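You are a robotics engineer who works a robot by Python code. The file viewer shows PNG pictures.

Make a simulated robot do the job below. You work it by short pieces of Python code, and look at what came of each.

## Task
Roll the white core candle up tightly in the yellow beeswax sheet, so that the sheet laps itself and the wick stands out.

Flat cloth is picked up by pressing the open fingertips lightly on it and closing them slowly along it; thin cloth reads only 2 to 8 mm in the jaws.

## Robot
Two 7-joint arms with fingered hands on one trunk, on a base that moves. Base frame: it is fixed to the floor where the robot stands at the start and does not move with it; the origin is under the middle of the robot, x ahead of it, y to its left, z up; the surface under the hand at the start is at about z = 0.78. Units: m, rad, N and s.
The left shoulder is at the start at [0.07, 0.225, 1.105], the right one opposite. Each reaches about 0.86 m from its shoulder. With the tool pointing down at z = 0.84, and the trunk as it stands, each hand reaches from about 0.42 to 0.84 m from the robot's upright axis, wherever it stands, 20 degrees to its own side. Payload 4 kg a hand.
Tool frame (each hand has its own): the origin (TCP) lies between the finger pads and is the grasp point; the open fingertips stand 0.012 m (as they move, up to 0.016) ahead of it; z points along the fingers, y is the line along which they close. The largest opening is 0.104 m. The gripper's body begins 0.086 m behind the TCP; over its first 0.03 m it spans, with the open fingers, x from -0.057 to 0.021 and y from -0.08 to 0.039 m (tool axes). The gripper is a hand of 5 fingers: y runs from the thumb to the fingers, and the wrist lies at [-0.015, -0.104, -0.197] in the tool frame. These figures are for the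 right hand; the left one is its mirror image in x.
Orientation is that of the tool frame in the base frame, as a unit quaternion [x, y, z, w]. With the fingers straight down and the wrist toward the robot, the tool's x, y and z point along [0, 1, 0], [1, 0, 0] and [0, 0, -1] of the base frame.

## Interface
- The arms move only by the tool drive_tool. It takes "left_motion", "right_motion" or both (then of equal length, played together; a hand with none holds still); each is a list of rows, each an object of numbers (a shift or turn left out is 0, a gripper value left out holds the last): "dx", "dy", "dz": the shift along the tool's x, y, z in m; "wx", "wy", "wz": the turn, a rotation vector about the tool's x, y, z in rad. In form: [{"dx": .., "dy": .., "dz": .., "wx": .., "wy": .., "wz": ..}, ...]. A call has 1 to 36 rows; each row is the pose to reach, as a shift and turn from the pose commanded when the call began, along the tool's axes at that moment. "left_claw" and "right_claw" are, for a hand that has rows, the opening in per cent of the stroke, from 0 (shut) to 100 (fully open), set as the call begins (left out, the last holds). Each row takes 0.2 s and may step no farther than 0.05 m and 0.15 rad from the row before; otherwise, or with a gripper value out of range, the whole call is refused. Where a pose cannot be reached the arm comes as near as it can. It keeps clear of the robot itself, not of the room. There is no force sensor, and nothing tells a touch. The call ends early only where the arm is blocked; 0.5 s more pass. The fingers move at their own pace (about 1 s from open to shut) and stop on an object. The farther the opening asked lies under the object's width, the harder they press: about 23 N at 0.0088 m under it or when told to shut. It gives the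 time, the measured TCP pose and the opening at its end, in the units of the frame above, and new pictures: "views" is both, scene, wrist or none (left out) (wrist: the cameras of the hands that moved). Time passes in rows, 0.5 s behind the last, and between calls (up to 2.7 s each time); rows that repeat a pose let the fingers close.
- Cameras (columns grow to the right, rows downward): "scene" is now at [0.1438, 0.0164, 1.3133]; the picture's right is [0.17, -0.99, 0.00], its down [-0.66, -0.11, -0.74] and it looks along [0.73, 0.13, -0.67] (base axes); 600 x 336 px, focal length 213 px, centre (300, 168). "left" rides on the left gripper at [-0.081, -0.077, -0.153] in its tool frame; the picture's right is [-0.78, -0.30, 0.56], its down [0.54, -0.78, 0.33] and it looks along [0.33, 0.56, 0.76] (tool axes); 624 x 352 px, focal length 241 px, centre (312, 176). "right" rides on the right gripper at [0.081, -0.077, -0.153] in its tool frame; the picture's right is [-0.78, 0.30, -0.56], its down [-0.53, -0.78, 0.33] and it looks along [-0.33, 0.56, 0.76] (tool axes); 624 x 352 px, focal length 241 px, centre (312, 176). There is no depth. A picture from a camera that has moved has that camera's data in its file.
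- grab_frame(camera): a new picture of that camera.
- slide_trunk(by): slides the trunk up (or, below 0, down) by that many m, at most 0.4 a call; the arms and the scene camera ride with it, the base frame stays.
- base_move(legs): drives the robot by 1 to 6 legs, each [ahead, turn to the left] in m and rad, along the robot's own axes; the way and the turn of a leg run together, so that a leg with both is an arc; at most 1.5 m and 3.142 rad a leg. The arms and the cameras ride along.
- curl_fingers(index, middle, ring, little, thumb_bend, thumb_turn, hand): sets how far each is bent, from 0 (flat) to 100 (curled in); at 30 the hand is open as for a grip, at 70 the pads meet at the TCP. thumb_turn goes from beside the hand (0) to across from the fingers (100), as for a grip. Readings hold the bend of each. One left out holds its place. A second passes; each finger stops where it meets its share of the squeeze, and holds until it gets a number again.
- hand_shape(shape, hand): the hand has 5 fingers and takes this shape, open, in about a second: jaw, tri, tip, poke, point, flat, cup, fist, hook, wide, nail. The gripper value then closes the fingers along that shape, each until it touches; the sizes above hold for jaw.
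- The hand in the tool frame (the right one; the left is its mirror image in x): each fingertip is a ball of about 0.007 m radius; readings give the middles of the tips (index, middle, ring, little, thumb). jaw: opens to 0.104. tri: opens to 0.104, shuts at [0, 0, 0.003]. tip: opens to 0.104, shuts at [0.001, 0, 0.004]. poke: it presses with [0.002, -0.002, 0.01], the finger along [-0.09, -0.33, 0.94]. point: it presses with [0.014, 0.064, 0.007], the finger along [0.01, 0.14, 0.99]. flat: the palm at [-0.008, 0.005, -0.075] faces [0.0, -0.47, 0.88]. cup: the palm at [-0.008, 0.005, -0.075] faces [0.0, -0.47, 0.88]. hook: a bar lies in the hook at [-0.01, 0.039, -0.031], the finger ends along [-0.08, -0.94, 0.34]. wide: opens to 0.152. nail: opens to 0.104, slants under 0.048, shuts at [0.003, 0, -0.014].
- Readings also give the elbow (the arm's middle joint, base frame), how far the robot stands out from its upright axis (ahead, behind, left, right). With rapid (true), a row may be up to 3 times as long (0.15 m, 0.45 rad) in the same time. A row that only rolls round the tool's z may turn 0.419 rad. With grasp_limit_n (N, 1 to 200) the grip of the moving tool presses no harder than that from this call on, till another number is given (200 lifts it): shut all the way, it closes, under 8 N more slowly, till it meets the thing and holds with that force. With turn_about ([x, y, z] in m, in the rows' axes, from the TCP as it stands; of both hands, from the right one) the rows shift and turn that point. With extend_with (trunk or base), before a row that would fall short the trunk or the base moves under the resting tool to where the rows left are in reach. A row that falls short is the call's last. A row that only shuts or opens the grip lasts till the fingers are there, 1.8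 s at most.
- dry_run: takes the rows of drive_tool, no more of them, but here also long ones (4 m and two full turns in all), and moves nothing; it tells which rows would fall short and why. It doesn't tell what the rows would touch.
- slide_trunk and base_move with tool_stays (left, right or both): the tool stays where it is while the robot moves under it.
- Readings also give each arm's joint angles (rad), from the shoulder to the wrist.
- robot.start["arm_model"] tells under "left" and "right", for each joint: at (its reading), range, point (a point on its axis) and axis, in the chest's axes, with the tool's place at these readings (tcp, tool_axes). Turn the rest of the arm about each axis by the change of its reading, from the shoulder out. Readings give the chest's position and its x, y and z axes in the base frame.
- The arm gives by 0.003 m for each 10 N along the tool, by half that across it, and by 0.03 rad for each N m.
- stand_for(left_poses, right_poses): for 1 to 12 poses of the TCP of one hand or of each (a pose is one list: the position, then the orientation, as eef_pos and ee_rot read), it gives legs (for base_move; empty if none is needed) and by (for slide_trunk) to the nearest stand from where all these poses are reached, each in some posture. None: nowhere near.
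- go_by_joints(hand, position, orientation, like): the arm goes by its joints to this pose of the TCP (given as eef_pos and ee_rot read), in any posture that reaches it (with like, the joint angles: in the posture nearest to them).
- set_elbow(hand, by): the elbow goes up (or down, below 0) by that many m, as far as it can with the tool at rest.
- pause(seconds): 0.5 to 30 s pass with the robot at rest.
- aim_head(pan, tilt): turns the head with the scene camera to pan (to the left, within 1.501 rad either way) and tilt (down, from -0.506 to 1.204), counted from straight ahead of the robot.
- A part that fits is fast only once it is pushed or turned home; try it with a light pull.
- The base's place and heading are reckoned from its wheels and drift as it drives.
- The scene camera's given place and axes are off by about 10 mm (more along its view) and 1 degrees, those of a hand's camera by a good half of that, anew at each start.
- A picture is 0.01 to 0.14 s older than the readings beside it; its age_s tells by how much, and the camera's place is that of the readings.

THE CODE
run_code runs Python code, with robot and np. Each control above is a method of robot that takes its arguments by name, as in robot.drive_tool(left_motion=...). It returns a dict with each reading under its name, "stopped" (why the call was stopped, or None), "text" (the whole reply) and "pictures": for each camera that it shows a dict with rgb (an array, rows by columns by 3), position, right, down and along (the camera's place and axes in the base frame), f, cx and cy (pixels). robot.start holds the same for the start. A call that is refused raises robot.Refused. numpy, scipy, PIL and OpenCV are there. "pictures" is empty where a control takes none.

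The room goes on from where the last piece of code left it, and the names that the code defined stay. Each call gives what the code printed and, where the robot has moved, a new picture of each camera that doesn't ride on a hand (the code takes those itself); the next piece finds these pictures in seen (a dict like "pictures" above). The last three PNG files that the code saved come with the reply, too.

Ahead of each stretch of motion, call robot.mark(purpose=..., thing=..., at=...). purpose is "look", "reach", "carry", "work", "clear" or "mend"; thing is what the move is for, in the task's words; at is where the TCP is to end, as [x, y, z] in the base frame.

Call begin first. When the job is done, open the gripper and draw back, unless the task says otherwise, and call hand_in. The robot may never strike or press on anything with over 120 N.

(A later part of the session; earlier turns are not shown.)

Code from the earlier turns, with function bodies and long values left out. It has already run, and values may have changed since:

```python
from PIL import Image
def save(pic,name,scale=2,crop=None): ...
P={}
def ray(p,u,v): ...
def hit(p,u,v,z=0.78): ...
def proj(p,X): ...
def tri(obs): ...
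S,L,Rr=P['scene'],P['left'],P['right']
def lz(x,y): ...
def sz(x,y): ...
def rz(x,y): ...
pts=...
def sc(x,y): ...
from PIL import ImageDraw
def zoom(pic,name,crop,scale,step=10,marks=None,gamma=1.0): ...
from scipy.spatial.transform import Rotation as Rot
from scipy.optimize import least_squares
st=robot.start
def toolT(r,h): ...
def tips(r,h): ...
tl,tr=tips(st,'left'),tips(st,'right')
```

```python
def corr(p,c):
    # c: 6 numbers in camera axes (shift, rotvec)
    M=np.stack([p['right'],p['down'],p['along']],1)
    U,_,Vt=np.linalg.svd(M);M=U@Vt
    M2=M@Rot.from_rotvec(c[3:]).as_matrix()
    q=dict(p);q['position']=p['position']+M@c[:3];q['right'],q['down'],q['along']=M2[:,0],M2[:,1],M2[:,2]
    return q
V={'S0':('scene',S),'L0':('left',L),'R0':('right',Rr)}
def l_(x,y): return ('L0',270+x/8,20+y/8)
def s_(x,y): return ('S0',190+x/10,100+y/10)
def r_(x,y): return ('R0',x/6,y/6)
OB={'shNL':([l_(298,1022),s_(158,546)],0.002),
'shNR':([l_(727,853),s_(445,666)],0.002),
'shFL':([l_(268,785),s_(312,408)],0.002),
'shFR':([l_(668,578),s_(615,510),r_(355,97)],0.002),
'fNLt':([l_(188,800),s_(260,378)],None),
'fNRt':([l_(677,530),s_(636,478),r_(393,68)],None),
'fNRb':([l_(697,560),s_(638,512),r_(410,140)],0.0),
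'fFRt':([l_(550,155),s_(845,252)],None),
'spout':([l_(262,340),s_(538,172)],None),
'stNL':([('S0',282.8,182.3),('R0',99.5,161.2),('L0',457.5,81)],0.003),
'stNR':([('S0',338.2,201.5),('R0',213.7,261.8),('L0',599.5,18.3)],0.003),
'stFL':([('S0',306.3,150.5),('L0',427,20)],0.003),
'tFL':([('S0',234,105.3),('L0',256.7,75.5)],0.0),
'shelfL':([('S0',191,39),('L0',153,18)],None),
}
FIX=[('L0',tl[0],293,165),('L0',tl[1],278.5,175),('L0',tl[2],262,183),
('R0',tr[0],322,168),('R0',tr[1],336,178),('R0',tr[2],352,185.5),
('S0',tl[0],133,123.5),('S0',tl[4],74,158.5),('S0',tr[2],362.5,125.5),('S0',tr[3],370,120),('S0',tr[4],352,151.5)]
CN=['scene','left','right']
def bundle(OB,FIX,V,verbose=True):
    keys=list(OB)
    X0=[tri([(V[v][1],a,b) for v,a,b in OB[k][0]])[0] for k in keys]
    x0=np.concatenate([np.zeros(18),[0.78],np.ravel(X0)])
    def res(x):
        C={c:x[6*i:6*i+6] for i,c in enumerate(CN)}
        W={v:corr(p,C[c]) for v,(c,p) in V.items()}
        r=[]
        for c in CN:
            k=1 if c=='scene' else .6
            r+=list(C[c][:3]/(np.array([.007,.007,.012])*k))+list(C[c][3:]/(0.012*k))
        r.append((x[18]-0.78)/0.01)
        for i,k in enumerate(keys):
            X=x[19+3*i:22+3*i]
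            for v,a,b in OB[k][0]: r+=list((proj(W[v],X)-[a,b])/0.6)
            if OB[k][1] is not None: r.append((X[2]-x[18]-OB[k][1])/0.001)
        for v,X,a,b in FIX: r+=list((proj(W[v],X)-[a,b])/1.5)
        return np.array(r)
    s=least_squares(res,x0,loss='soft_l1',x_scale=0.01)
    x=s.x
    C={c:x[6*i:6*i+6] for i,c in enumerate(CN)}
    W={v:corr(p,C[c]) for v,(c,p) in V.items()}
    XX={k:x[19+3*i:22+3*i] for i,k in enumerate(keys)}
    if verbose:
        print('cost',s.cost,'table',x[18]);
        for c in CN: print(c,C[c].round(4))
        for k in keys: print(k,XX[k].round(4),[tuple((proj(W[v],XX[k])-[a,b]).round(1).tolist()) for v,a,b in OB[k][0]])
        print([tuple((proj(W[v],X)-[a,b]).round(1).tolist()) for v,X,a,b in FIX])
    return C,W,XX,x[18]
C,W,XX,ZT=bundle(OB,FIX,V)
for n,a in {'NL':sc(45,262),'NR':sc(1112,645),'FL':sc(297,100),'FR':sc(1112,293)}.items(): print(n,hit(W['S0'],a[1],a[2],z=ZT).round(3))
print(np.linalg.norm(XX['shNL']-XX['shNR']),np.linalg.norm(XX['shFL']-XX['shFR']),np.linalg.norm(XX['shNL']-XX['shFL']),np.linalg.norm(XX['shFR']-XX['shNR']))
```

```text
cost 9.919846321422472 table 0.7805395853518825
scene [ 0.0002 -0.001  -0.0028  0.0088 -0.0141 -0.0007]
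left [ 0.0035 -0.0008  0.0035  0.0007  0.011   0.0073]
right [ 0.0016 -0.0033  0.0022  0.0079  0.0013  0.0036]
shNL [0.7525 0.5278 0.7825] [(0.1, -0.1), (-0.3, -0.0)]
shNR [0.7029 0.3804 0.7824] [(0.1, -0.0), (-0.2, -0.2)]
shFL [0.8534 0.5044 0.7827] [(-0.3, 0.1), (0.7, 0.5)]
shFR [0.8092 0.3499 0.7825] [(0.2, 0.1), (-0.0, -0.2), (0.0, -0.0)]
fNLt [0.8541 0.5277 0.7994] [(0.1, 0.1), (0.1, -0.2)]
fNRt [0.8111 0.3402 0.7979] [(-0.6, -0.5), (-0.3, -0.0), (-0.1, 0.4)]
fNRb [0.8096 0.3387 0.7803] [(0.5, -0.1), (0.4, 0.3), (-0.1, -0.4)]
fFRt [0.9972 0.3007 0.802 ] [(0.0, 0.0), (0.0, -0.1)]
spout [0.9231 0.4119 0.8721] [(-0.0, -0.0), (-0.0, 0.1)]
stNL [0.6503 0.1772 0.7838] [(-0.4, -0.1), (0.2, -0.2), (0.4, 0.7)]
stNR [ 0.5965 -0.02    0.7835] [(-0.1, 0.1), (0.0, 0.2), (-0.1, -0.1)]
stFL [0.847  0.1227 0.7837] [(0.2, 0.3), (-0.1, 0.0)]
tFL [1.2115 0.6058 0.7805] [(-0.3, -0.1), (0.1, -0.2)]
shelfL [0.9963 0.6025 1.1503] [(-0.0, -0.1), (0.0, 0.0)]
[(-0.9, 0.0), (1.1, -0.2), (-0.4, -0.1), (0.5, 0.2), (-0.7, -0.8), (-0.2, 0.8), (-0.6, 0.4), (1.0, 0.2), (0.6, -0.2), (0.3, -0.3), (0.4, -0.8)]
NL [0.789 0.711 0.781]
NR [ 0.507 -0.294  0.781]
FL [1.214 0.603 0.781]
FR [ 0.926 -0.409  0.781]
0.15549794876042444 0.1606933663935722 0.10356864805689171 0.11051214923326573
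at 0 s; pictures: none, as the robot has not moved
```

```python
TH=-0.2736
nh=np.array([np.cos(TH),np.sin(TH),0]);th=np.array([-np.sin(TH),np.cos(TH),0]);zh=np.array([0,0,1.])
def nt(X): return np.array([X@nh,X@th,X[2]]).round(4)
def B(n,t,z): return n*nh+t*th+z*zh
S1,R1,L1=W['S0'],W['R0'],W['L0']
def c_(x,y): return (S1,345+x/12,165+y/12)
def q_(x,y): return (R1,240+x/8,200+y/8)
# fit a cylinder lying on the table to silhouette points
sil=[c_(212,178),c_(480,262),c_(768,350),c_(180,285),c_(460,375),c_(738,462),q_(360,228),q_(510,375),q_(655,518),q_(250,337),q_(400,480),q_(548,625)]
def res(x):
    n0,a,r=x
    c=B(n0,0,ZT+r);d=np.cos(a)*th+np.sin(a)*nh
    o=[]
    for p,u,v in sil:
        e=ray(p,u,v);m=np.cross(e,d);m/=np.linalg.norm(m)
        o.append(abs((c-p['position'])@m)-r)
    return o
s=least_squares(res,[0.67,0,0.015]);print(s.x,np.round(s.fun,4))
r=s.x[2]
for a in [c_(180,285),c_(212,178),c_(738,462),c_(768,350),c_(788,412),q_(360,228),q_(250,337)]: print(nt(hit(*a,z=ZT+r)))
print('postNR top',[nt(tri([(S1,346.5,159),(R1,267.5,232)])[0])], tri([(S1,346.5,159),(R1,267.5,232)])[1])
print('postNL top',[nt(tri([(S1,280,145),(R1,83,86)])[0])], tri([(S1,280,145),(R1,83,86)])[1])
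print('sieve NL bottom',nt(hit(S1,380.3,176.8,ZT)),nt(hit(R1,316,220,ZT)),'NR',nt(hit(S1,433,185,ZT)))
print('mug',nt(hit(S1,274,157.5,ZT)),nt(hit(R1,140,80,ZT)))
def hitplane(p,u,v,nrm,d):
    e=ray(p,u,v);return p['position']+e*(d-p['position']@nrm)/(e@nrm)
print('handle',nt(hitplane(S1,83,120,th,0.85)),nt(hitplane(S1,105,85,th,0.91)))
print('door bottom',nt(hit(L1,357,230,0)),nt(hit(L1,375,350,0)))
for k in XX: print(k,nt(XX[k]))
zoom(S,'s.png',(290,20,450,170),7,step=20,gamma=0.6,marks=[proj(S1,R1['position'])])
```

```text
[ 0.67471354 -0.00140071  0.01580263] [ 0.0001 -0.0005 -0.0007 -0.0002 -0.0001 -0.0005  0.0001  0.0004  0.0006
  0.0004  0.0001  0.0004]
[0.6526 0.0921 0.7963]
[0.6981 0.0943 0.7963]
[ 0.6531 -0.0524  0.7963]
[ 0.6971 -0.0557  0.7963]
[ 0.6765 -0.0625  0.7963]
[0.6923 0.0898 0.7963]
[0.6571 0.0944 0.7963]
postNR top [array([0.6035, 0.1432, 0.9412])] [array([ 0.1, -0. ]), array([-0.4, -0.1])]
postNL top [array([0.5821, 0.346 , 0.9413])] [array([-0.2, -0.1]), array([0.7, 0.7])]
sieve NL bottom [0.7583 0.042  0.7805] [0.7617 0.0443 0.7805] NR [ 0.7949 -0.1295  0.7805]
mug [0.6886 0.4482 0.7805] [0.7048 0.4294 0.7805]
handle [0.349  0.85   1.0235] [0.4706 0.91   1.0727]
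door bottom [0.5256 0.9234 0.    ] [-0.0186  0.9356  0.    ]
shNL [0.5819 0.7115 0.7825]
shNR [0.574  0.5562 0.7824]
shFL [0.6854 0.7163 0.7827]
shFR [0.6845 0.5556 0.7825]
fNLt [0.6798 0.7389 0.7994]
fNRt [0.689  0.5467 0.7979]
fNRb [0.6879 0.5448 0.7803]
fFRt [0.8788 0.559  0.802 ]
spout [0.7775 0.646  0.8721]
stNL [0.5783 0.3463 0.7838]
stNR [0.5797 0.142  0.7835]
stFL [0.7823 0.347  0.7837]
tFL [1.0027 0.9106 0.7805]
shelfL [0.7964 0.8493 1.1503]
at 0 s; pictures: s.png
```

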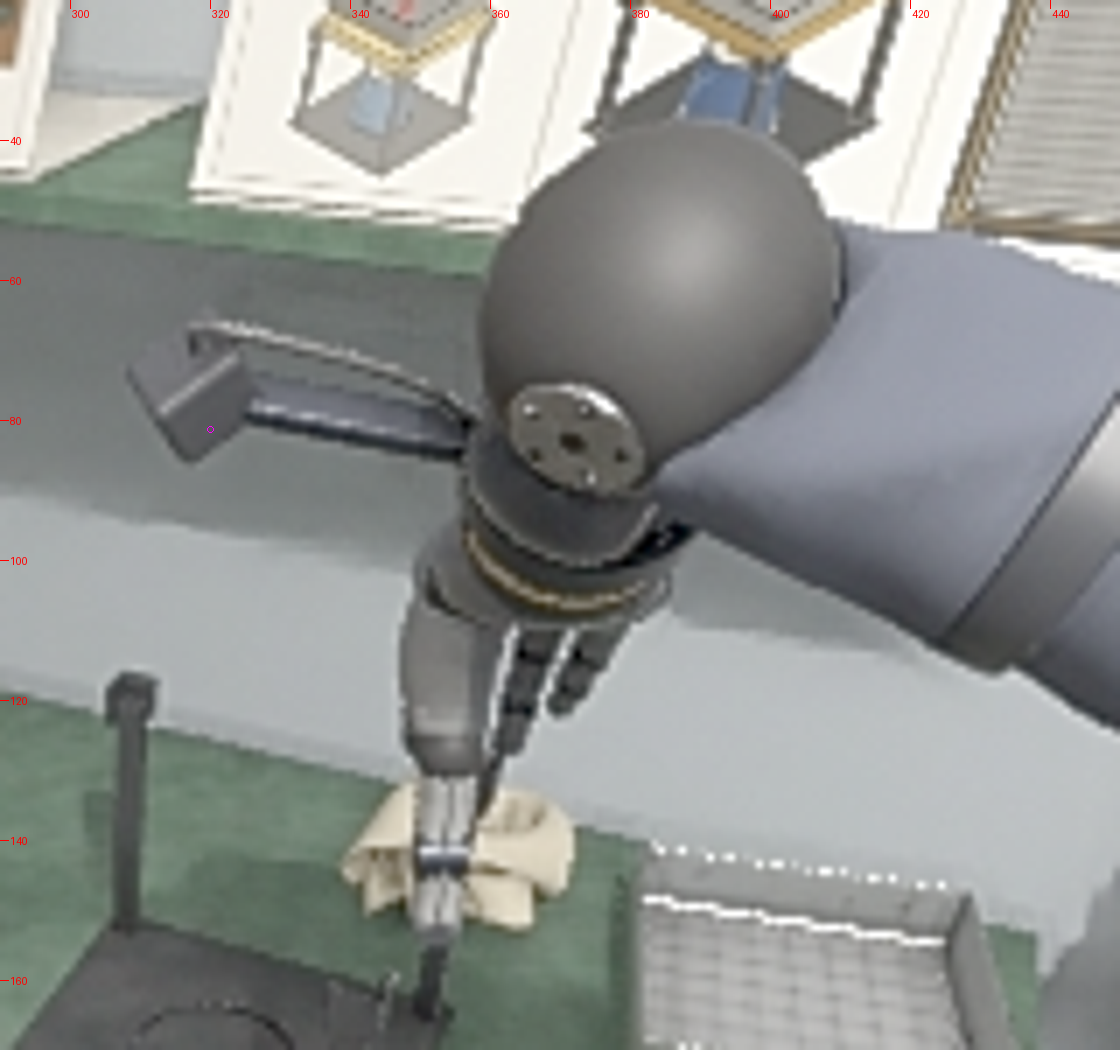

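```python
from scipy.spatial.transform import Slerp
from scipy.interpolate import PchipInterpolator
def Rz(a): return Rot.from_rotvec([0,0,a]).as_matrix()
RD=np.array([[0,1,0],[1,0,0],[0,0,-1.]])
def ori(yaw=0,pitch=0,roll=0):
    # yaw relative to the table normal; pitch>0: fingers point forward; roll about forward axis
    return Rz(TH+yaw)@Rot.from_rotvec([0,-pitch,0]).as_matrix()@Rot.from_rotvec([roll,0,0]).as_matrix()@RD
CMD={h:toolT(st,h) for h in ('left','right')}
LAST=st
def sync(r=None,hands=('left','right')):
    r=r or LAST
    for h in hands: CMD[h]=toolT(r,h)
def curve(h,wps,N=400):
    Ps=[CMD[h][0]]+[np.array(w[0],float) for w in wps];Rs=[CMD[h][1]]+[w[1] for w in wps]
    rr=Rot.from_matrix(Rs)
    seg=[max(np.linalg.norm(Ps[i+1]-Ps[i]),(rr[i].inv()*rr[i+1]).magnitude()/3,1e-5) for i in range(len(wps))]
    u=np.r_[0,np.cumsum(seg)]
    f=PchipInterpolator(u,np.array(Ps)) if len(wps)>1 else (lambda s:Ps[0]+np.outer(s/u[-1],Ps[1]-Ps[0]))
    return u,f,Slerp(u,rr)
def poses(h,wps,step=0.04,n=None,ease=True):
    u,f,sl=curve(h,wps)
    if n is None: n=max(1,int(np.ceil(u[-1]/step*(1.25 if ease else 1))))
    s=np.arange(1,n+1)/n
    if ease: s=0.5*s+0.5*(3*s**2-2*s**3)
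    s=np.clip(s*u[-1],0,u[-1])
    return list(zip(f(s),sl(s).as_matrix()))
def rows(h,ps):
    p0,R0=CMD[h];o=[]
    for p,R in ps:
        d=R0.T@(p-p0);w=Rot.from_matrix(R0.T@R).as_rotvec()
        o.append(dict(zip(['dx','dy','dz','wx','wy','wz'],[float(x) for x in np.r_[d,w]])))
    return o
def show(r):
    print('t',r['time'],'stopped',r['stopped'])
    for h in ('left','right'):
        p,R=toolT(r,h)
        print(h,'nt',nt(p),'err',nt(p-CMD[h][0]),'ang',round(Rot.from_matrix(CMD[h][1].T@R).magnitude(),3),'open',r[h+'_opening'],'bend',r[h+'_bend'],'elbow',nt(np.array(r[h+'_elbow'])),'q',r[h+'_joint angles'])
def plan(left=None,right=None,step=0.04,n=None,ease=True):
    d={h:w for h,w in (('left',left),('right',right)) if w is not None}
    if n is None: n=max(len(poses(h,w,step,None,ease)) for h,w in d.items())
    return {h:poses(h,w,step,n,ease) for h,w in d.items()}
def run(pl,dry=False,**kw):
    global LAST
    a={h+'_motion':rows(h,ps) for h,ps in pl.items()}
    if dry:
        r=robot.dry_run(**a);print(r['text']);return r
    r=robot.drive_tool(**a,**kw);LAST=r
    for h,ps in pl.items(): CMD[h]=ps[-1]
    show(r)
    if r['stopped']: print(r['text'])
    return r
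def go(left=None,right=None,step=0.04,n=None,ease=True,dry=False,**kw):
    return run(plan(left,right,step,n,ease),dry,**kw)
PICS=[]
def cam(c):
    r=robot.grab_frame(camera=c);p=r['pictures'][c];PICS.append((c,p));q=corr(p,C[c]);q['id']=len(PICS)-1;return q
# own kinematics
AM=st['arm_model']
def fk(h,q):
    m=AM[h];T=np.eye(4);pts=[]
    for i in range(7):
        pts.append((T@np.r_[m['point'][i],1])[:3])
        a=np.array(m['axis'][i]);a/=np.linalg.norm(a);p=np.array(m['point'][i])
        Ri=Rot.from_rotvec(a*(q[i]-m['at'][i])).as_matrix();Ti=np.eye(4);Ti[:3,:3]=Ri;Ti[:3,3]=p-Ri@p;T=T@Ti
    return (T@np.r_[m['tcp'],1])[:3],T[:3,:3]@np.array(m['tool_axes']).T,np.array(pts)
def ik(h,p,R,base,q0,cz=1.105):
    Rb=Rz(base[2]);o=np.array([base[0],base[1],cz]);pl=Rb.T@(p-o);Rl=Rb.T@R
    lo,hi=np.array(AM[h]['range']).T;q0=np.clip(q0,lo+.02,hi-.02)
    def res(q):
        a,b,_=fk(h,q);return np.r_[(a-pl)*100,Rot.from_matrix(Rl.T@b).as_rotvec()*30,(q-q0)*0.15]
    s=least_squares(res,q0,bounds=(lo+.01,hi-.01))
    a,b,pts=fk(h,s.x)
    return s.x,np.linalg.norm(s.fun[:6]),pts@Rb.T+o
go(left=[(np.array([0.47,0.24,1.05]),RD)],right=[(B(0.672,0.008,0.90),ori())],dry=True)
for base in [(0.266,0.206,0.3),(0.266,0.206,0.1),(0.25,0.27,0.2)]:
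  print(base)
  for h,tg in [('left',(B(0.7775,0.646,0.862),ori(0,0.2))),('left',(B(0.89,0.646,0.862),ori(0,0.3))),('left',(B(0.6,0.635,0.80),ori())),('left',(B(0.65,0.635,0.83),ori(0,0.6))),('right',(B(0.6,0.635,0.80),ori())),('right',(B(0.65,0.6,0.83),ori(0,0.6))),('right',(B(0.65,0.6,0.80),ori(1.57)))]:
    q0=np.array(st['right_joint angles'])*(1 if h=='right' else np.array([1,1,-1,1,-1,-1,-1]))
    q,e,pts=ik(h,*tg,base,q0);print(h,q.round(2),round(e,2),nt(pts[3]))
```

```text
every row is in reach
left fingertips at the last pose, as now bent (base frame): [[0.528, 0.233, 1.048], [0.529, 0.25, 1.047], [0.53, 0.267, 1.051], [0.528, 0.282, 1.07], [0.411, 0.239, 1.049]]
right fingertips at the last pose, as now bent (base frame): [[0.707, -0.184, 0.899], [0.703, -0.201, 0.898], [0.698, -0.217, 0.902], [0.692, -0.231, 0.921], [0.592, -0.158, 0.9]]
(0.266, 0.206, 0.3)
left [ 0.98  0.2  -0.79  1.32  0.67 -1.1   0.17] 0.0 [0.3429 0.6932 0.9365]
left [ 1.17 -0.15 -0.58  0.61  0.63 -0.77 -0.18] 0.01 [0.4259 0.6134 0.994 ]
left [ 0.7   0.54 -0.79  1.9   0.7  -1.35  0.34] 0.0 [0.2165 0.737  0.892 ]
left [ 0.39  0.52 -0.61  1.96  0.4  -0.71  0.28] 0.0 [0.1593 0.6944 0.8408]
right [ 1.33 -0.1  -1.62  1.35 -2.38  1.78 -1.14] 0.0 [0.618  0.3359 1.0262]
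right [ 1.45 -0.15 -1.99  1.47 -2.61  2.   -0.91] 0.0 [0.6131 0.35   1.0583]
right [ 1.28  0.41 -1.51  1.56 -1.95  0.88 -2.94] 0.0 [0.6931 0.1868 1.0186]
(0.266, 0.206, 0.1)
left [ 0.85  0.46 -0.64  1.56  0.65 -1.18  0.24] 0.0 [0.3538 0.7173 0.9175]
left [ 1.02  0.2  -0.62  1.03  0.61 -0.91  0.05] 0.0 [0.4295 0.6603 0.9483]
left [ 0.47  0.76 -0.55  2.07  0.7  -1.36  0.4 ] 0.0 [0.2226 0.7557 0.8931]
left [ 0.12  0.65 -0.33  2.11  0.37 -0.71  0.33] 0.0 [0.1606 0.7044 0.8423]
right [ 1.34 -0.37 -1.67  1.11 -2.38  1.67 -1.26] 0.0 [0.5696 0.3204 1.0337]
right [ 1.34 -0.35 -1.91  1.28 -2.8   1.91 -1.1 ] 0.0 [0.5735 0.3155 1.0299]
right [ 1.59  0.07 -1.95  1.36 -1.58  0.57 -2.99] 0.66 [0.6573 0.2017 1.1043]
(0.25, 0.27, 0.2)
left [ 0.99  0.21 -0.83  1.36  0.58 -1.12  0.32] 0.0 [0.3507 0.7366 0.9376]
left [ 1.16 -0.12 -0.65  0.66  0.54 -0.78  0.01] 0.0 [0.4227 0.6535 0.9901]
left [ 0.72  0.53 -0.86  1.94  0.61 -1.39  0.51] 0.0 [0.2375 0.7886 0.8937]
left [ 0.38  0.48 -0.66  2.01  0.16 -0.79  0.48] 0.0 [0.1733 0.7425 0.8336]
right [ 1.33 -0.03 -1.63  1.48 -2.4   1.76 -1.19] 0.0 [0.6037 0.33   1.0242]
right [ 1.38 -0.04 -1.92  1.6  -2.8   2.   -1.02] 0.0 [0.6044 0.3344 1.037 ]
right [ 1.67  0.36 -2.04  1.57 -1.58  0.49 -2.99] 0.44 [0.6582 0.2121 1.1264]
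at 0 s; pictures: scene
```

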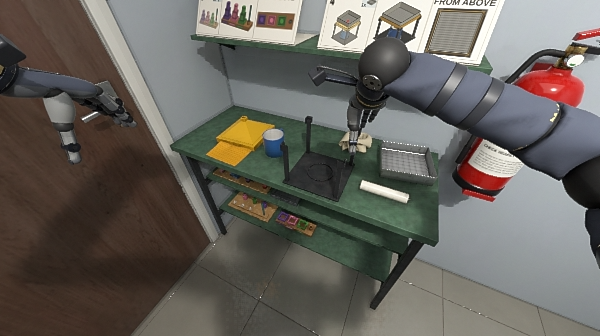

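```python
robot.mark(purpose='reach',thing='white core candle',at=B(0.675,0.012,0.799).tolist())
r=go(left=[(np.array([0.47,0.14,1.06]),RD)],right=[(B(0.66,0.012,0.97),ori()),(B(0.674,0.012,0.88),ori())],right_claw=65)
Ra=cam('right');La=cam('left');Sa=cam('scene')
cl=[B(0.675,t,ZT+0.0155) for t in (-0.054,0.019,0.092)]
zoom(Ra,'r.png',(0,0,624,352),2,step=50,marks=[proj(Ra,x) for x in cl])
zoom(La,'l.png',(0,0,624,352),2,step=50)
```

```text
t 2.6 stopped None
left nt [0.4167 0.2598 1.0634] err [ 0.002  -0.002   0.0034] ang 0.0 open 0.1035 bend [30.0, 30.0, 30.0, 30.0, 30.0, 97.0] elbow [0.1023 0.4647 1.3237] q [-0.569, 2.463, 0.96, 2.138, 1.613, -1.107, 1.363]
right nt [0.6722 0.013  0.8806] err [-0.0018  0.001   0.0006] ang 0.004 open 0.0691 bend [44.0, 44.0, 44.0, 44.0, 44.0, 99.0] elbow [ 0.445  -0.2866  1.0774] q [1.468, 0.606, -1.504, 1.566, -2.276, 1.377, -1.852]
at 3 s; pictures: scene, r.png, l.png
```

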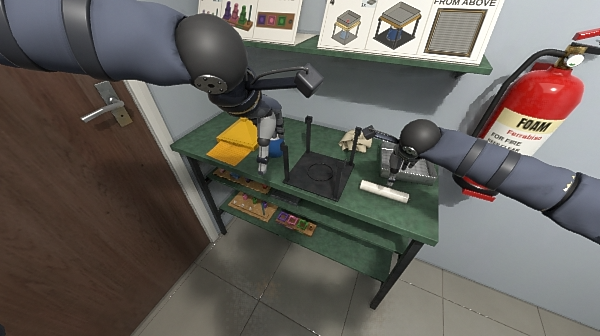

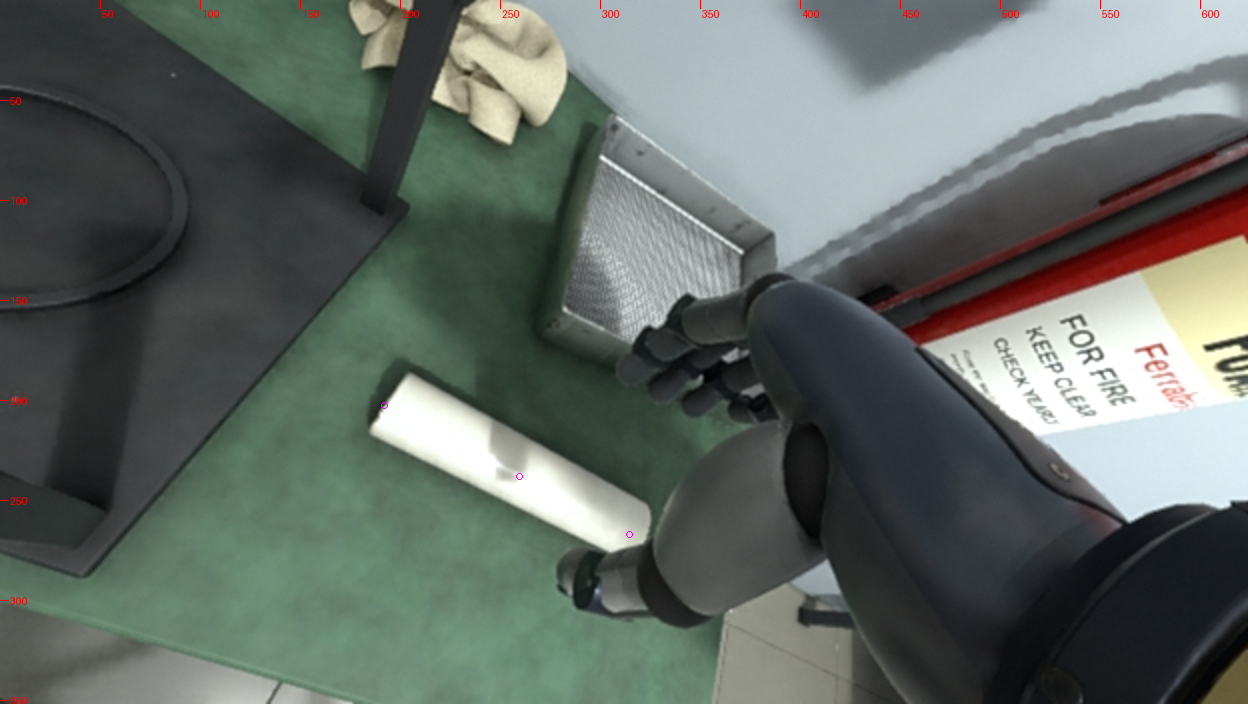

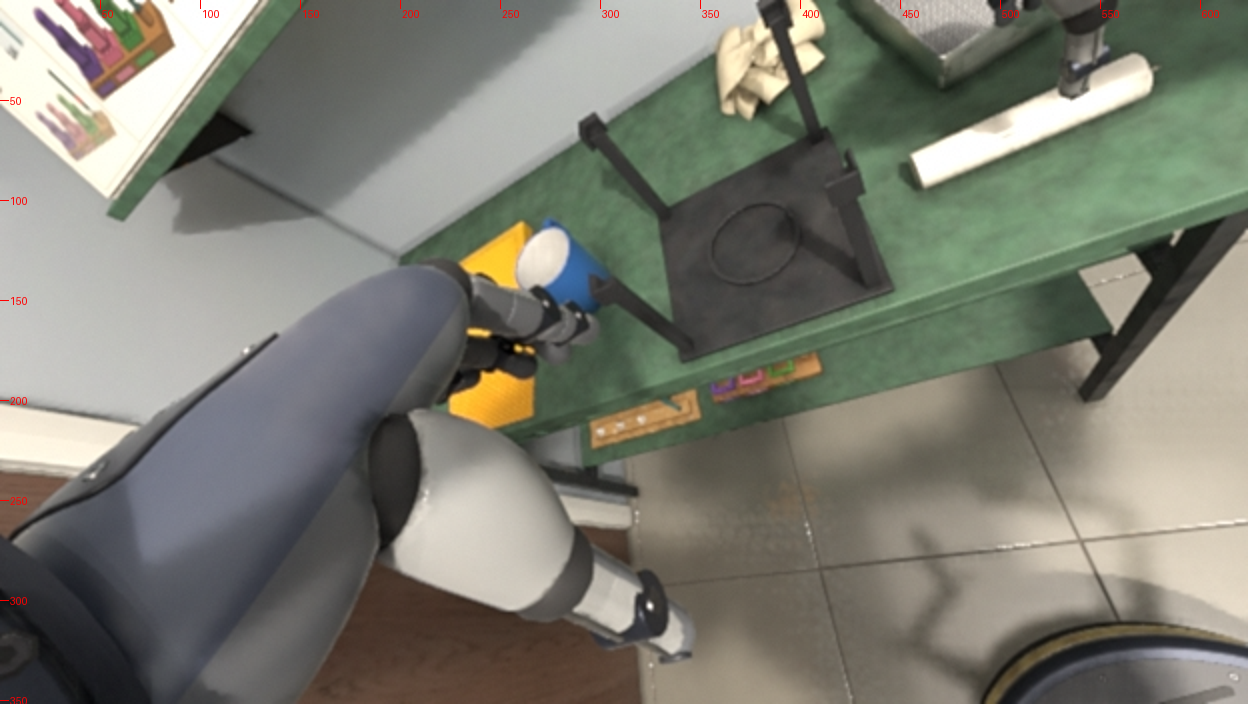

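```python
sil2=[(Ra,413/2,373/2),(Ra,530/2,436/2),(Ra,640/2,496/2),(Ra,372/2,433/2),(Ra,490/2,493/2),(Ra,595/2,546/2),(La,912/2,155/2),(La,1040/2,99/2),(La,926/2,188/2),(La,1140/2,98/2)]
sil=sil[:12]+sil2
s=least_squares(res,[0.67,0,0.015]);print(s.x,np.round(s.fun,4))
zoom(La,'l.png',(540,10,600,60),16,marks=[proj(La,B(0.675,t,ZT+0.0155)) for t in (-0.054,-0.064,-0.074)])
zoom(Ra,'r.png',(170,170,340,290),6,marks=[proj(Ra,x) for x in cl])
print(r['right_fingertips'])
```

```text
[ 0.67630014 -0.00602379  0.01578375] [-0.0006 -0.0015 -0.0019  0.0006  0.001   0.0008 -0.001  -0.0008 -0.0008
  0.0015  0.0014  0.0018  0.0023  0.0032  0.0038 -0.0019 -0.0013 -0.0008
  0.0001 -0.0018 -0.0003  0.0003]
[[0.0058, 0.0402, 0.0036], [-0.011, 0.0415, 0.0043], [-0.0267, 0.0421, 0.0001], [-0.0423, 0.0432, -0.0127], [0.0003, -0.0423, 0.0029]]
at 3 s; pictures: l.png, r.png
```

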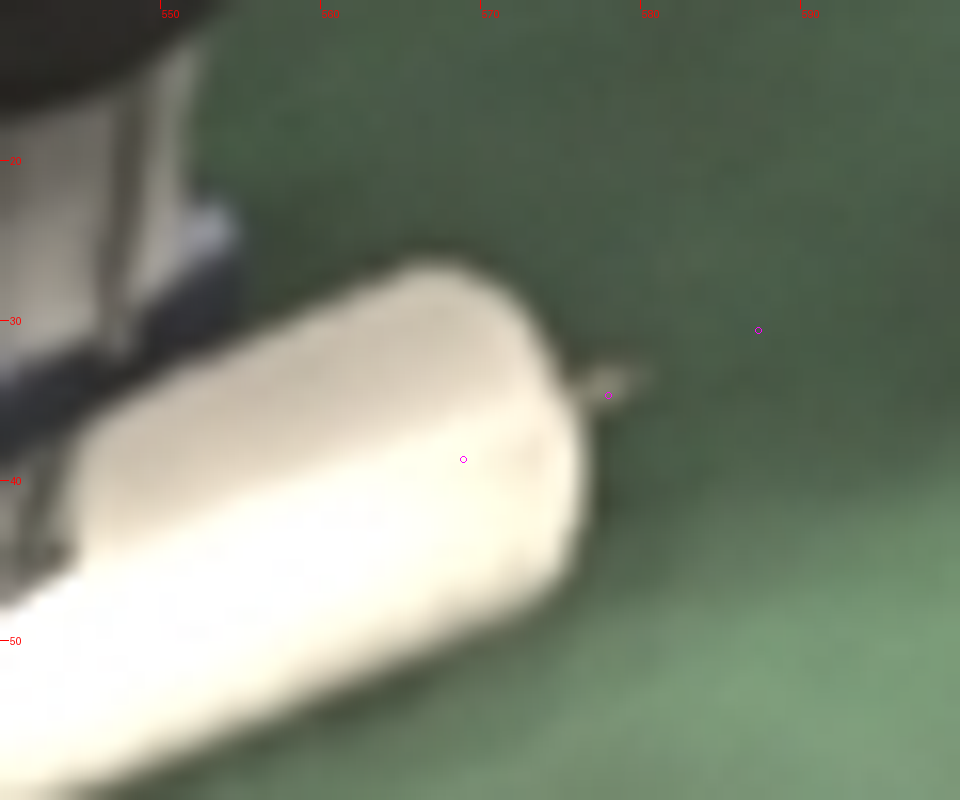

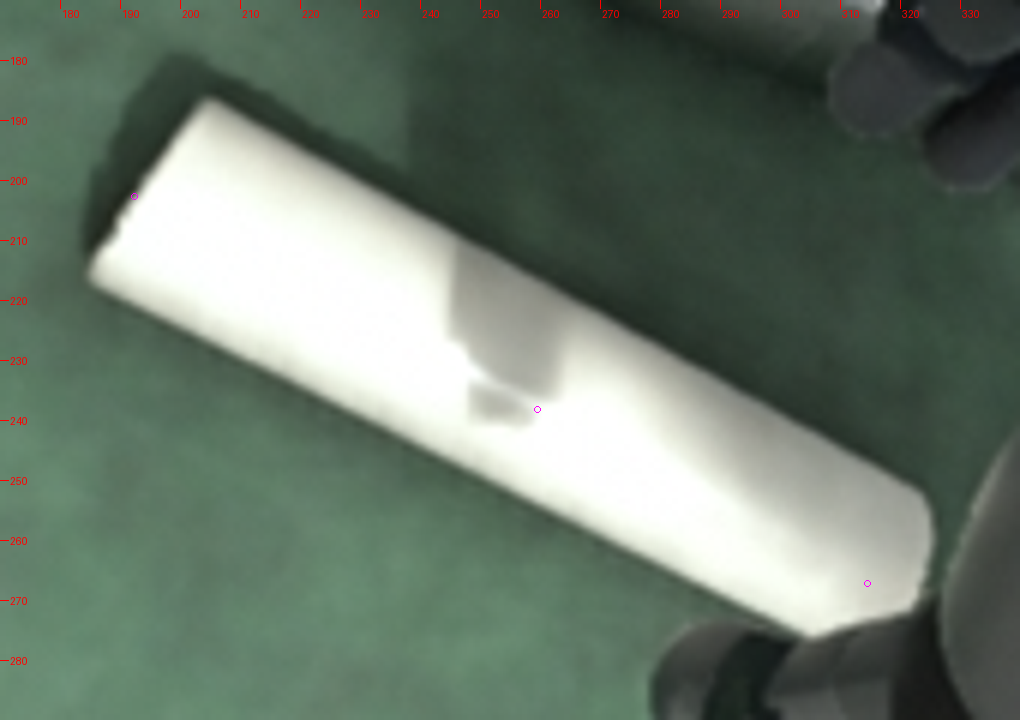

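```python
r=go(right=[(B(0.679,0.012,0.7985),ori())],step=0.025)
def hold(h,n=1,**kw):
    return run({h:[CMD[h]]*n},**kw)
r=hold('right',1,right_claw=0,grasp_limit_n=15)
print(r['right_fingertips'])
Rb=cam('right');zoom(Rb,'r.png',(0,0,624,352),2,step=50)
```

```text
t 4.0 stopped None
left nt [0.4172 0.26   1.0632] err [ 0.0025 -0.0018  0.0032] ang 0.0 open 0.1035 bend [30.0, 30.0, 30.0, 30.0, 30.0, 97.0] elbow [0.1023 0.4647 1.3237] q [-0.567, 2.461, 0.96, 2.138, 1.613, -1.107, 1.363]
right nt [0.6774 0.0132 0.8014] err [-0.0016  0.0012  0.0029] ang 0.004 open 0.0691 bend [44.0, 44.0, 44.0, 44.0, 44.0, 99.0] elbow [ 0.442  -0.2783  1.0414] q [1.347, 0.579, -1.564, 1.494, -2.388, 1.248, -1.796]
t 6.1 stopped None
left nt [0.4172 0.2599 1.0631] err [ 0.0025 -0.0019  0.0031] ang 0.0 open 0.1035 bend [30.0, 30.0, 30.0, 30.0, 30.0, 97.0] elbow [0.1023 0.4647 1.3237] q [-0.567, 2.461, 0.96, 2.138, 1.613, -1.107, 1.361]
right nt [0.6773 0.0128 0.8016] err [-0.0017  0.0008  0.0031] ang 0.007 open 0.0247 bend [61.0, 62.0, 62.0, 66.0, 58.0, 100.0] elbow [ 0.442  -0.2783  1.0414] q [1.347, 0.581, -1.564, 1.496, -2.388, 1.25, -1.794]
[[0.006, 0.0181, 0.0043], [-0.0106, 0.0182, 0.0043], [-0.0282, 0.0184, -0.0001], [-0.0422, 0.015, -0.0112], [0.0008, -0.023, 0.0028]]
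at 6 s; pictures: scene, r.png
```

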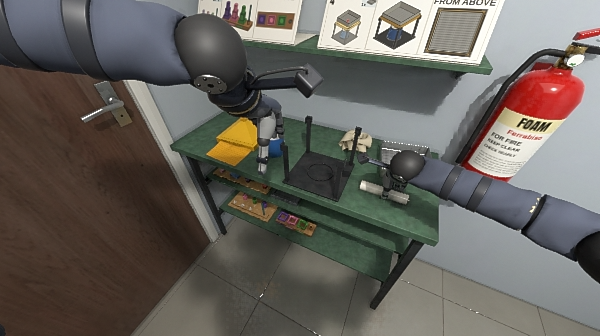

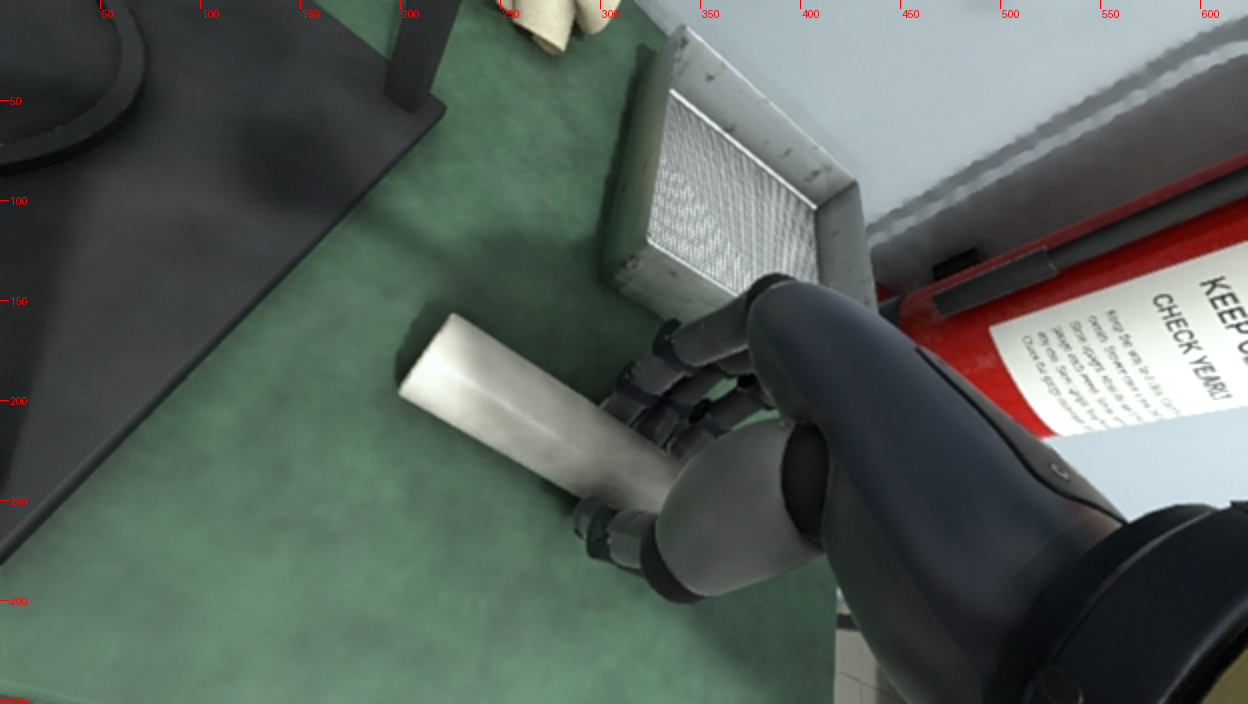

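```python
sync()
robot.mark(purpose='carry',thing='white core candle',at=[0.50,-0.16,1.04])
r=go(right=[(B(0.677,0.008,0.87),ori()),(B(0.63,0.0,0.98),ori()),(np.array([0.50,-0.16,1.04]),ori(0.1))],step=0.035)
print(r['right_fingertips'],r['chest position'],r['stands out'])
Rc=cam('right');zoom(Rc,'r.png',(0,0,624,352),2,step=50)
Lc=cam('left');zoom(Lc,'l.png',(0,0,624,352),2,step=50)
```

```text
t 9.0 stopped None
left nt [0.4171 0.2598 1.0633] err [-0.0001 -0.0001  0.0002] ang 0.0 open 0.1035 bend [30.0, 30.0, 30.0, 30.0, 30.0, 97.0] elbow [0.1023 0.4647 1.3237] q [-0.569, 2.461, 0.96, 2.138, 1.613, -1.107, 1.361]
right nt [ 0.5262 -0.0206  1.0421] err [ 0.0016 -0.0016  0.0021] ang 0.006 open 0.0233 bend [61.0, 62.0, 62.0, 67.0, 58.0, 100.0] elbow [ 0.4186 -0.3435  1.1499] q [1.74, 0.785, -1.311, 2.079, -1.925, 1.756, -1.773]
[[0.006, 0.0181, 0.0043], [-0.0106, 0.0182, 0.0043], [-0.0282, 0.0167, 0.0003], [-0.0428, 0.0127, -0.0121], [0.0001, -0.0233, 0.0032]] [0.0005, 0.0001, 1.1032] [0.557, 0.27, 0.497, 0.515]
at 9 s; pictures: scene, r.png, l.png
```

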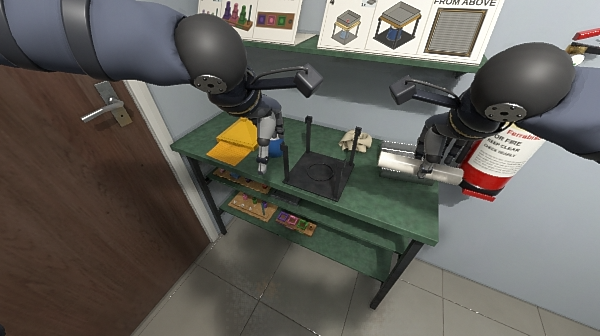

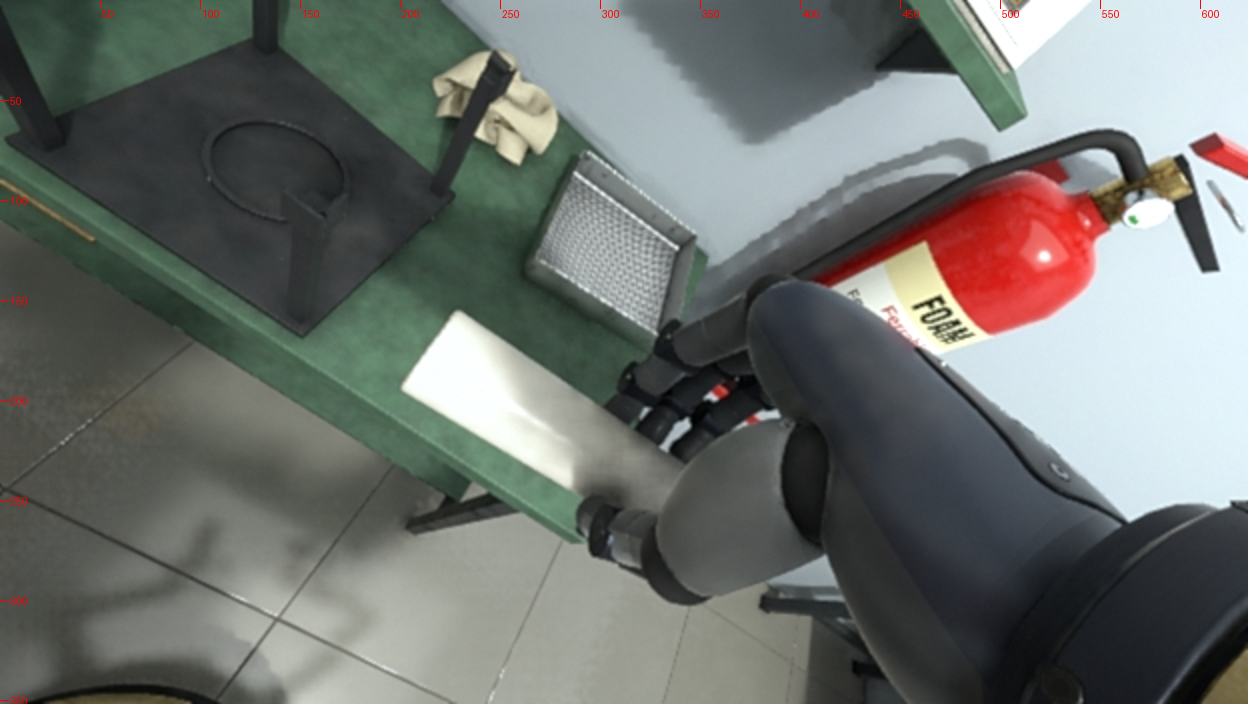

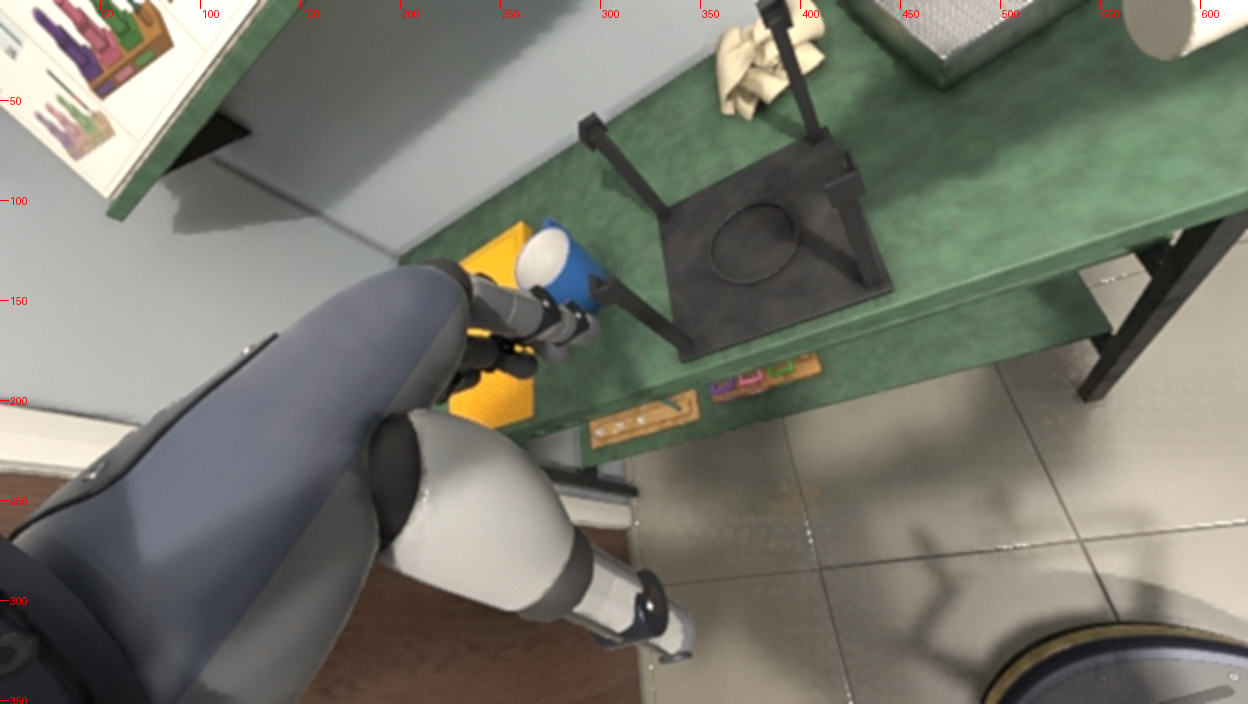

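```python
base=(0.266,0.206,0.3)
def rel(p,R,base=base):
    Rb=Rz(base[2]);return Rb.T@(p-np.array([base[0],base[1],0])),Rb.T@R
wp=[rel(B(0.75,0.646,0.95),ori(0,0.2)),rel(B(0.7775,0.646,0.862),ori(0,0.2)),rel(B(0.89,0.646,0.88),ori(0,0.3)),rel(B(0.7,0.646,0.93),ori(0,0.3)),rel(B(0.6,0.635,0.80),ori()),rel(B(0.65,0.635,0.83),ori(0,0.6))]
r=run({'left':wp},dry=True)
print(r.keys())
q=np.array(LAST['left_joint angles'])
for p,R in poses('left',wp,0.04)[::2]:
    q,e,pts=ik('left',p,R,(0,0,0),q);print(q.round(2),round(e,2),pts[3].round(2))
print()
# swivel path
q=np.array(LAST['left_joint angles']);p,R=CMD['left']
for z in np.arange(1.3,0.9,-0.03):
    def rs(x):
        a,b,pts=fk('left',x);return np.r_[(a+[0,0,1.104]-p)*100,Rot.from_matrix(R.T@b).as_rotvec()*30,(pts[3][2]+1.104-z)*30]
    s=least_squares(rs,q);q=s.x;print(round(z,2),q.round(2),round(s.cost,3),fk('left',q)[2][3].round(2))
```

```text
left hand would fall short: row 1, 2, 3, 4, 5, 6 (row 1: joint 1, 2 at its end (1 is at the shoulder); short by 0.086 m and 0.192 rad; another posture of the arm reaches the last pose; with extend_with the robot looks for a place from which the rows are in reach)
left fingertips at the last pose, as now bent (base frame): [[0.612, 0.032, 0.858], [0.623, 0.045, 0.858], [0.631, 0.06, 0.862], [0.628, 0.08, 0.876], [0.534, 0.09, 0.793]]
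dict_keys(['stopped', 'text', 'left hand would fall short', 'left fingertips at the last pose, as now bent (base frame)', 'pictures'])
[-0.61  2.5   0.97  2.08  1.59 -1.07  1.33] 0.0 [0.24 0.41 1.32]
[-0.75  2.56  1.02  1.95  1.52 -0.99  1.24] 0.0 [0.27 0.39 1.31]
[-1.08  2.56  1.3   1.8   1.34 -1.06  1.08] 0.0 [0.32 0.39 1.23]
[-1.14  2.56  1.22  1.73  1.29 -0.81  0.96] 2.39 [0.33 0.39 1.22]
[-1.14  2.56  1.07  1.7   1.27 -0.52  0.86] 5.29 [0.33 0.39 1.21]
[-1.14  2.56  0.9   1.73  1.   -0.34  1.1 ] 9.51 [0.33 0.39 1.21]
[-1.14  2.56  0.88  1.7   0.86 -0.27  1.23] 14.67 [0.33 0.39 1.21]
[-1.14  2.56  0.91  1.66  0.78 -0.24  1.3 ] 19.29 [0.33 0.39 1.21]
[-1.14  2.56  0.93  1.69  0.87 -0.29  1.21] 12.63 [0.33 0.39 1.21]
[-1.14  2.56  0.95  1.77  0.88 -0.4   1.22] 3.51 [0.33 0.39 1.21]
[-1.14  2.56  0.91  1.87  0.89 -0.49  1.24] 0.2 [0.33 0.39 1.21]
[-1.14  2.56  0.73  1.97  0.72 -0.45  1.42] 1.75 [0.33 0.4  1.21]
[-1.14  2.56  0.66  2.    0.56 -0.44  1.57] 2.45 [0.33 0.4  1.21]
[-1.14  2.56  0.58  2.05 -0.01 -0.51  2.08] 2.36 [0.33 0.4  1.21]
[-1.14  2.56  0.53  2.07 -0.31 -0.62  2.34] 3.06 [0.33 0.4  1.21]
[-1.14  2.56  0.52  2.05 -0.47 -0.69  2.46] 4.0 [0.33 0.4  1.21]

1.3 [-0.67  2.41  1.09  2.14  1.57 -1.21  1.36] 0.0 [0.24 0.43 0.2 ]
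1.27 [-0.82  2.37  1.26  2.14  1.51 -1.33  1.36] 0.0 [0.26 0.44 0.17]
1.24 [-0.97  2.34  1.44  2.14  1.45 -1.45  1.35] 0.0 [0.27 0.45 0.14]
1.21 [-1.12  2.34  1.61  2.14  1.4  -1.56  1.33] 0.0 [0.29 0.45 0.11]
1.18 [-1.28  2.35  1.79  2.14  1.34 -1.67  1.31] 0.0 [0.3  0.45 0.08]
1.15 [-1.42  2.38  1.95  2.14  1.29 -1.78  1.28] 0.0 [0.32 0.44 0.05]
1.12 [-1.55  2.43  2.11  2.14  1.22 -1.89  1.24] 0.0 [0.33 0.43 0.02]
1.09 [-1.67  2.5   2.25  2.14  1.14 -2.    1.19] 0.0 [ 0.34  0.41 -0.01]
1.06 [-1.78  2.58  2.39  2.14  1.05 -2.11  1.13] 0.0 [ 0.35  0.39 -0.04]
1.03 [-1.87  2.68  2.52  2.14  0.93 -2.23  1.03] 0.0 [ 0.36  0.36 -0.07]
1.0 [-1.96  2.81  2.65  2.14  0.75 -2.35  0.89] 0.0 [ 0.37  0.32 -0.1 ]
0.97 [-2.05  3.01  2.8   2.14  0.44 -2.48  0.61] 0.0 [ 0.37  0.26 -0.13]
0.94 [-2.13  3.34  3.02  2.14 -0.24 -2.51 -0.01] 0.041 [ 0.35  0.16 -0.15]
0.91 [-2.14  3.34  3.01  2.15 -0.24 -2.51 -0.01] 0.655 [ 0.35  0.16 -0.16]
at 9 s; pictures: scene
```

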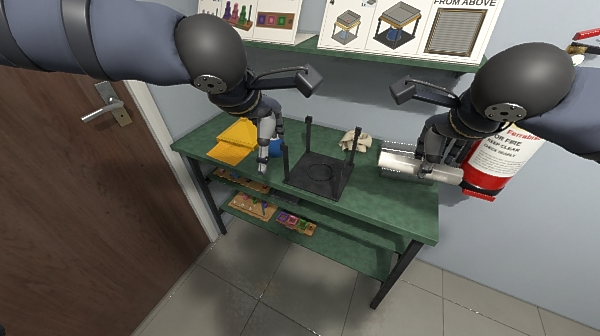

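```python
qc=np.array(LAST['left_joint angles'])
tgt=(np.array([0.53,0.15,1.0]),Rz(-0.45)@Rot.from_rotvec([0,-0.15,0]).as_matrix()@RD)
for q0 in ([1.3,0.55,-0.95,2.0,1.2,-1.6,1.0],[1.0,0.7,-0.8,2.0,1.0,-1.6,0.8],[1.4,0.9,-1.2,2.0,1.5,-1.6,1.2]):
    q,e,pts=ik('left',*tgt,(0,0,0),np.array(q0));print(q.round(2),e,pts[3].round(2))
    for s_ in np.linspace(0,1,7):
        a,b,pp=fk('left',qc+(q-qc)*s_);print('   ',(a+[0,0,1.104]).round(2),(pp[3]+[0,0,1.104]).round(2))
```

```text
[ 1.23  0.87 -0.9   2.09  1.09 -1.39  0.63] 0.0007304289613739882 [0.29 0.47 1.04]
    [0.47 0.14 1.06] [0.22 0.42 1.32]
    [0.49 0.28 1.1 ] [0.14 0.49 1.3 ]
    [0.47 0.38 1.09] [0.08 0.53 1.23]
    [0.47 0.4  1.04] [0.08 0.55 1.14]
    [0.49 0.36 1.  ] [0.12 0.55 1.07]
    [0.52 0.26 0.99] [0.2  0.52 1.03]
    [0.53 0.15 1.  ] [0.29 0.47 1.04]
[ 1.09  0.78 -0.71  2.09  1.03 -1.51  0.56] 0.00033548067599773075 [0.29 0.45 1.01]
    [0.47 0.14 1.06] [0.22 0.42 1.32]
    [0.49 0.28 1.1 ] [0.14 0.49 1.29]
    [0.47 0.38 1.09] [0.09 0.53 1.22]
    [0.47 0.41 1.04] [0.08 0.55 1.13]
    [0.49 0.37 1.  ] [0.13 0.55 1.05]
    [0.52 0.27 0.98] [0.21 0.51 1.  ]
    [0.53 0.15 1.  ] [0.29 0.45 1.01]
[ 1.44  0.95 -1.16  2.09  1.16 -1.25  0.7 ] 0.0007341855198207095 [0.28 0.48 1.09]
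    [0.47 0.14 1.06] [0.22 0.42 1.32]
    [0.49 0.28 1.1 ] [0.13 0.48 1.3 ]
    [0.47 0.38 1.09] [0.08 0.53 1.23]
    [0.47 0.4  1.05] [0.07 0.55 1.15]
    [0.5  0.35 1.  ] [0.12 0.55 1.08]
    [0.52 0.25 0.99] [0.19 0.53 1.06]
    [0.53 0.15 1.  ] [0.28 0.48 1.09]
at 9 s; pictures: none, as the robot has not moved
```

```python
def sweep(legs,pts):
    x=y=a=0;o=[]
    for d,w in legs:
        for i in range(30):
            x+=d/30*np.cos(a+w/60);y+=d/30*np.sin(a+w/60);a+=w/30
            o.append([nt(Rz(a)@np.array(p)+[x,y,0]) for p in pts])
    o=np.array(o);print('end',round(x,3),round(y,3),round(a,3),'max n',o[:,:,0].max(0),'max t',o[:,:,1].max(0))
pts=[[0.6,0.2,1],[0.29,0.52,1],[0.56,-0.16,1.04],[0.5,-0.25,1.04],[0.31,-0.5,1.15],[0.42,-0.2,1.25],[0,0,0]]
sweep([[0,1.0],[0.345,-0.68]],pts);sweep([[0.1,1.1],[0.255,-0.8]],pts)
q,e,_=ik('left',*tgt,(0,0,0),np.array([1.3,0.55,-0.95,2.0,1.2,-1.6,1.0]))
robot.mark(purpose='reach',thing='yellow funnel that stands on the beeswax sheet',at=tgt[0].tolist())
try:
    r=robot.go_by_joints(hand='left',position=tgt[0].tolist(),orientation=Rot.from_matrix(tgt[1]).as_quat().tolist(),like=q.tolist())
    LAST=r;sync();show(r)
except robot.Refused as e: print('refused',e)
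```

```text
end 0.267 0.207 0.32 max n [0.5868 0.1509 0.755  0.7556 0.738  0.6613 0.2013] max t [0.779  0.8652 0.5104 0.4138 0.15   0.3719 0.272 ]
end 0.271 0.21 0.3 max n [0.5996 0.1656 0.7614 0.7598 0.7359 0.6655 0.2042] max t [0.8004 0.8692 0.5893 0.5111 0.2758 0.4437 0.275 ]
t 12.9 stopped None
left nt [0.4705 0.2868 0.9982] err [0. 0. 0.] ang 0.0 open 0.1035 bend [30.0, 30.0, 30.0, 30.0, 30.0, 97.0] elbow [0.1494 0.5256 1.0441] q [1.227, 0.873, -0.904, 2.098, 1.084, -1.386, 0.634]
right nt [ 0.5267 -0.0203  1.0417] err [0. 0. 0.] ang 0.0 open 0.0222 bend [61.0, 62.0, 62.0, 67.0, 59.0, 100.0] elbow [ 0.4213 -0.3437  1.1529] q [1.733, 0.785, -1.314, 2.08, -1.93, 1.751, -1.77]
at 13 s; pictures: scene
```

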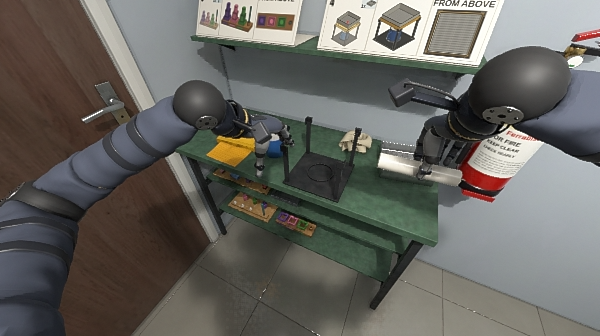

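```python
Rd=cam('right');print(LAST['right_fingertips'])
ims=[Image.fromarray(p['rgb']).crop((190,140,360,290)).resize((510,450),Image.BICUBIC) for p in (Rb,Rc,Rd)]
o=Image.new('RGB',(1530,450));[o.paste(i,(510*k,0)) for k,i in enumerate(ims)];o.save('r.png')
Ld=cam('left');zoom(Ld,'l.png',(0,0,624,352),2,step=50)
```

```text
[[0.006, 0.0181, 0.0043], [-0.0106, 0.0182, 0.0043], [-0.0267, 0.0182, 0.0007], [-0.0428, 0.0127, -0.0121], [0.0001, -0.0233, 0.0032]]
at 13 s; pictures: r.png, l.png
```

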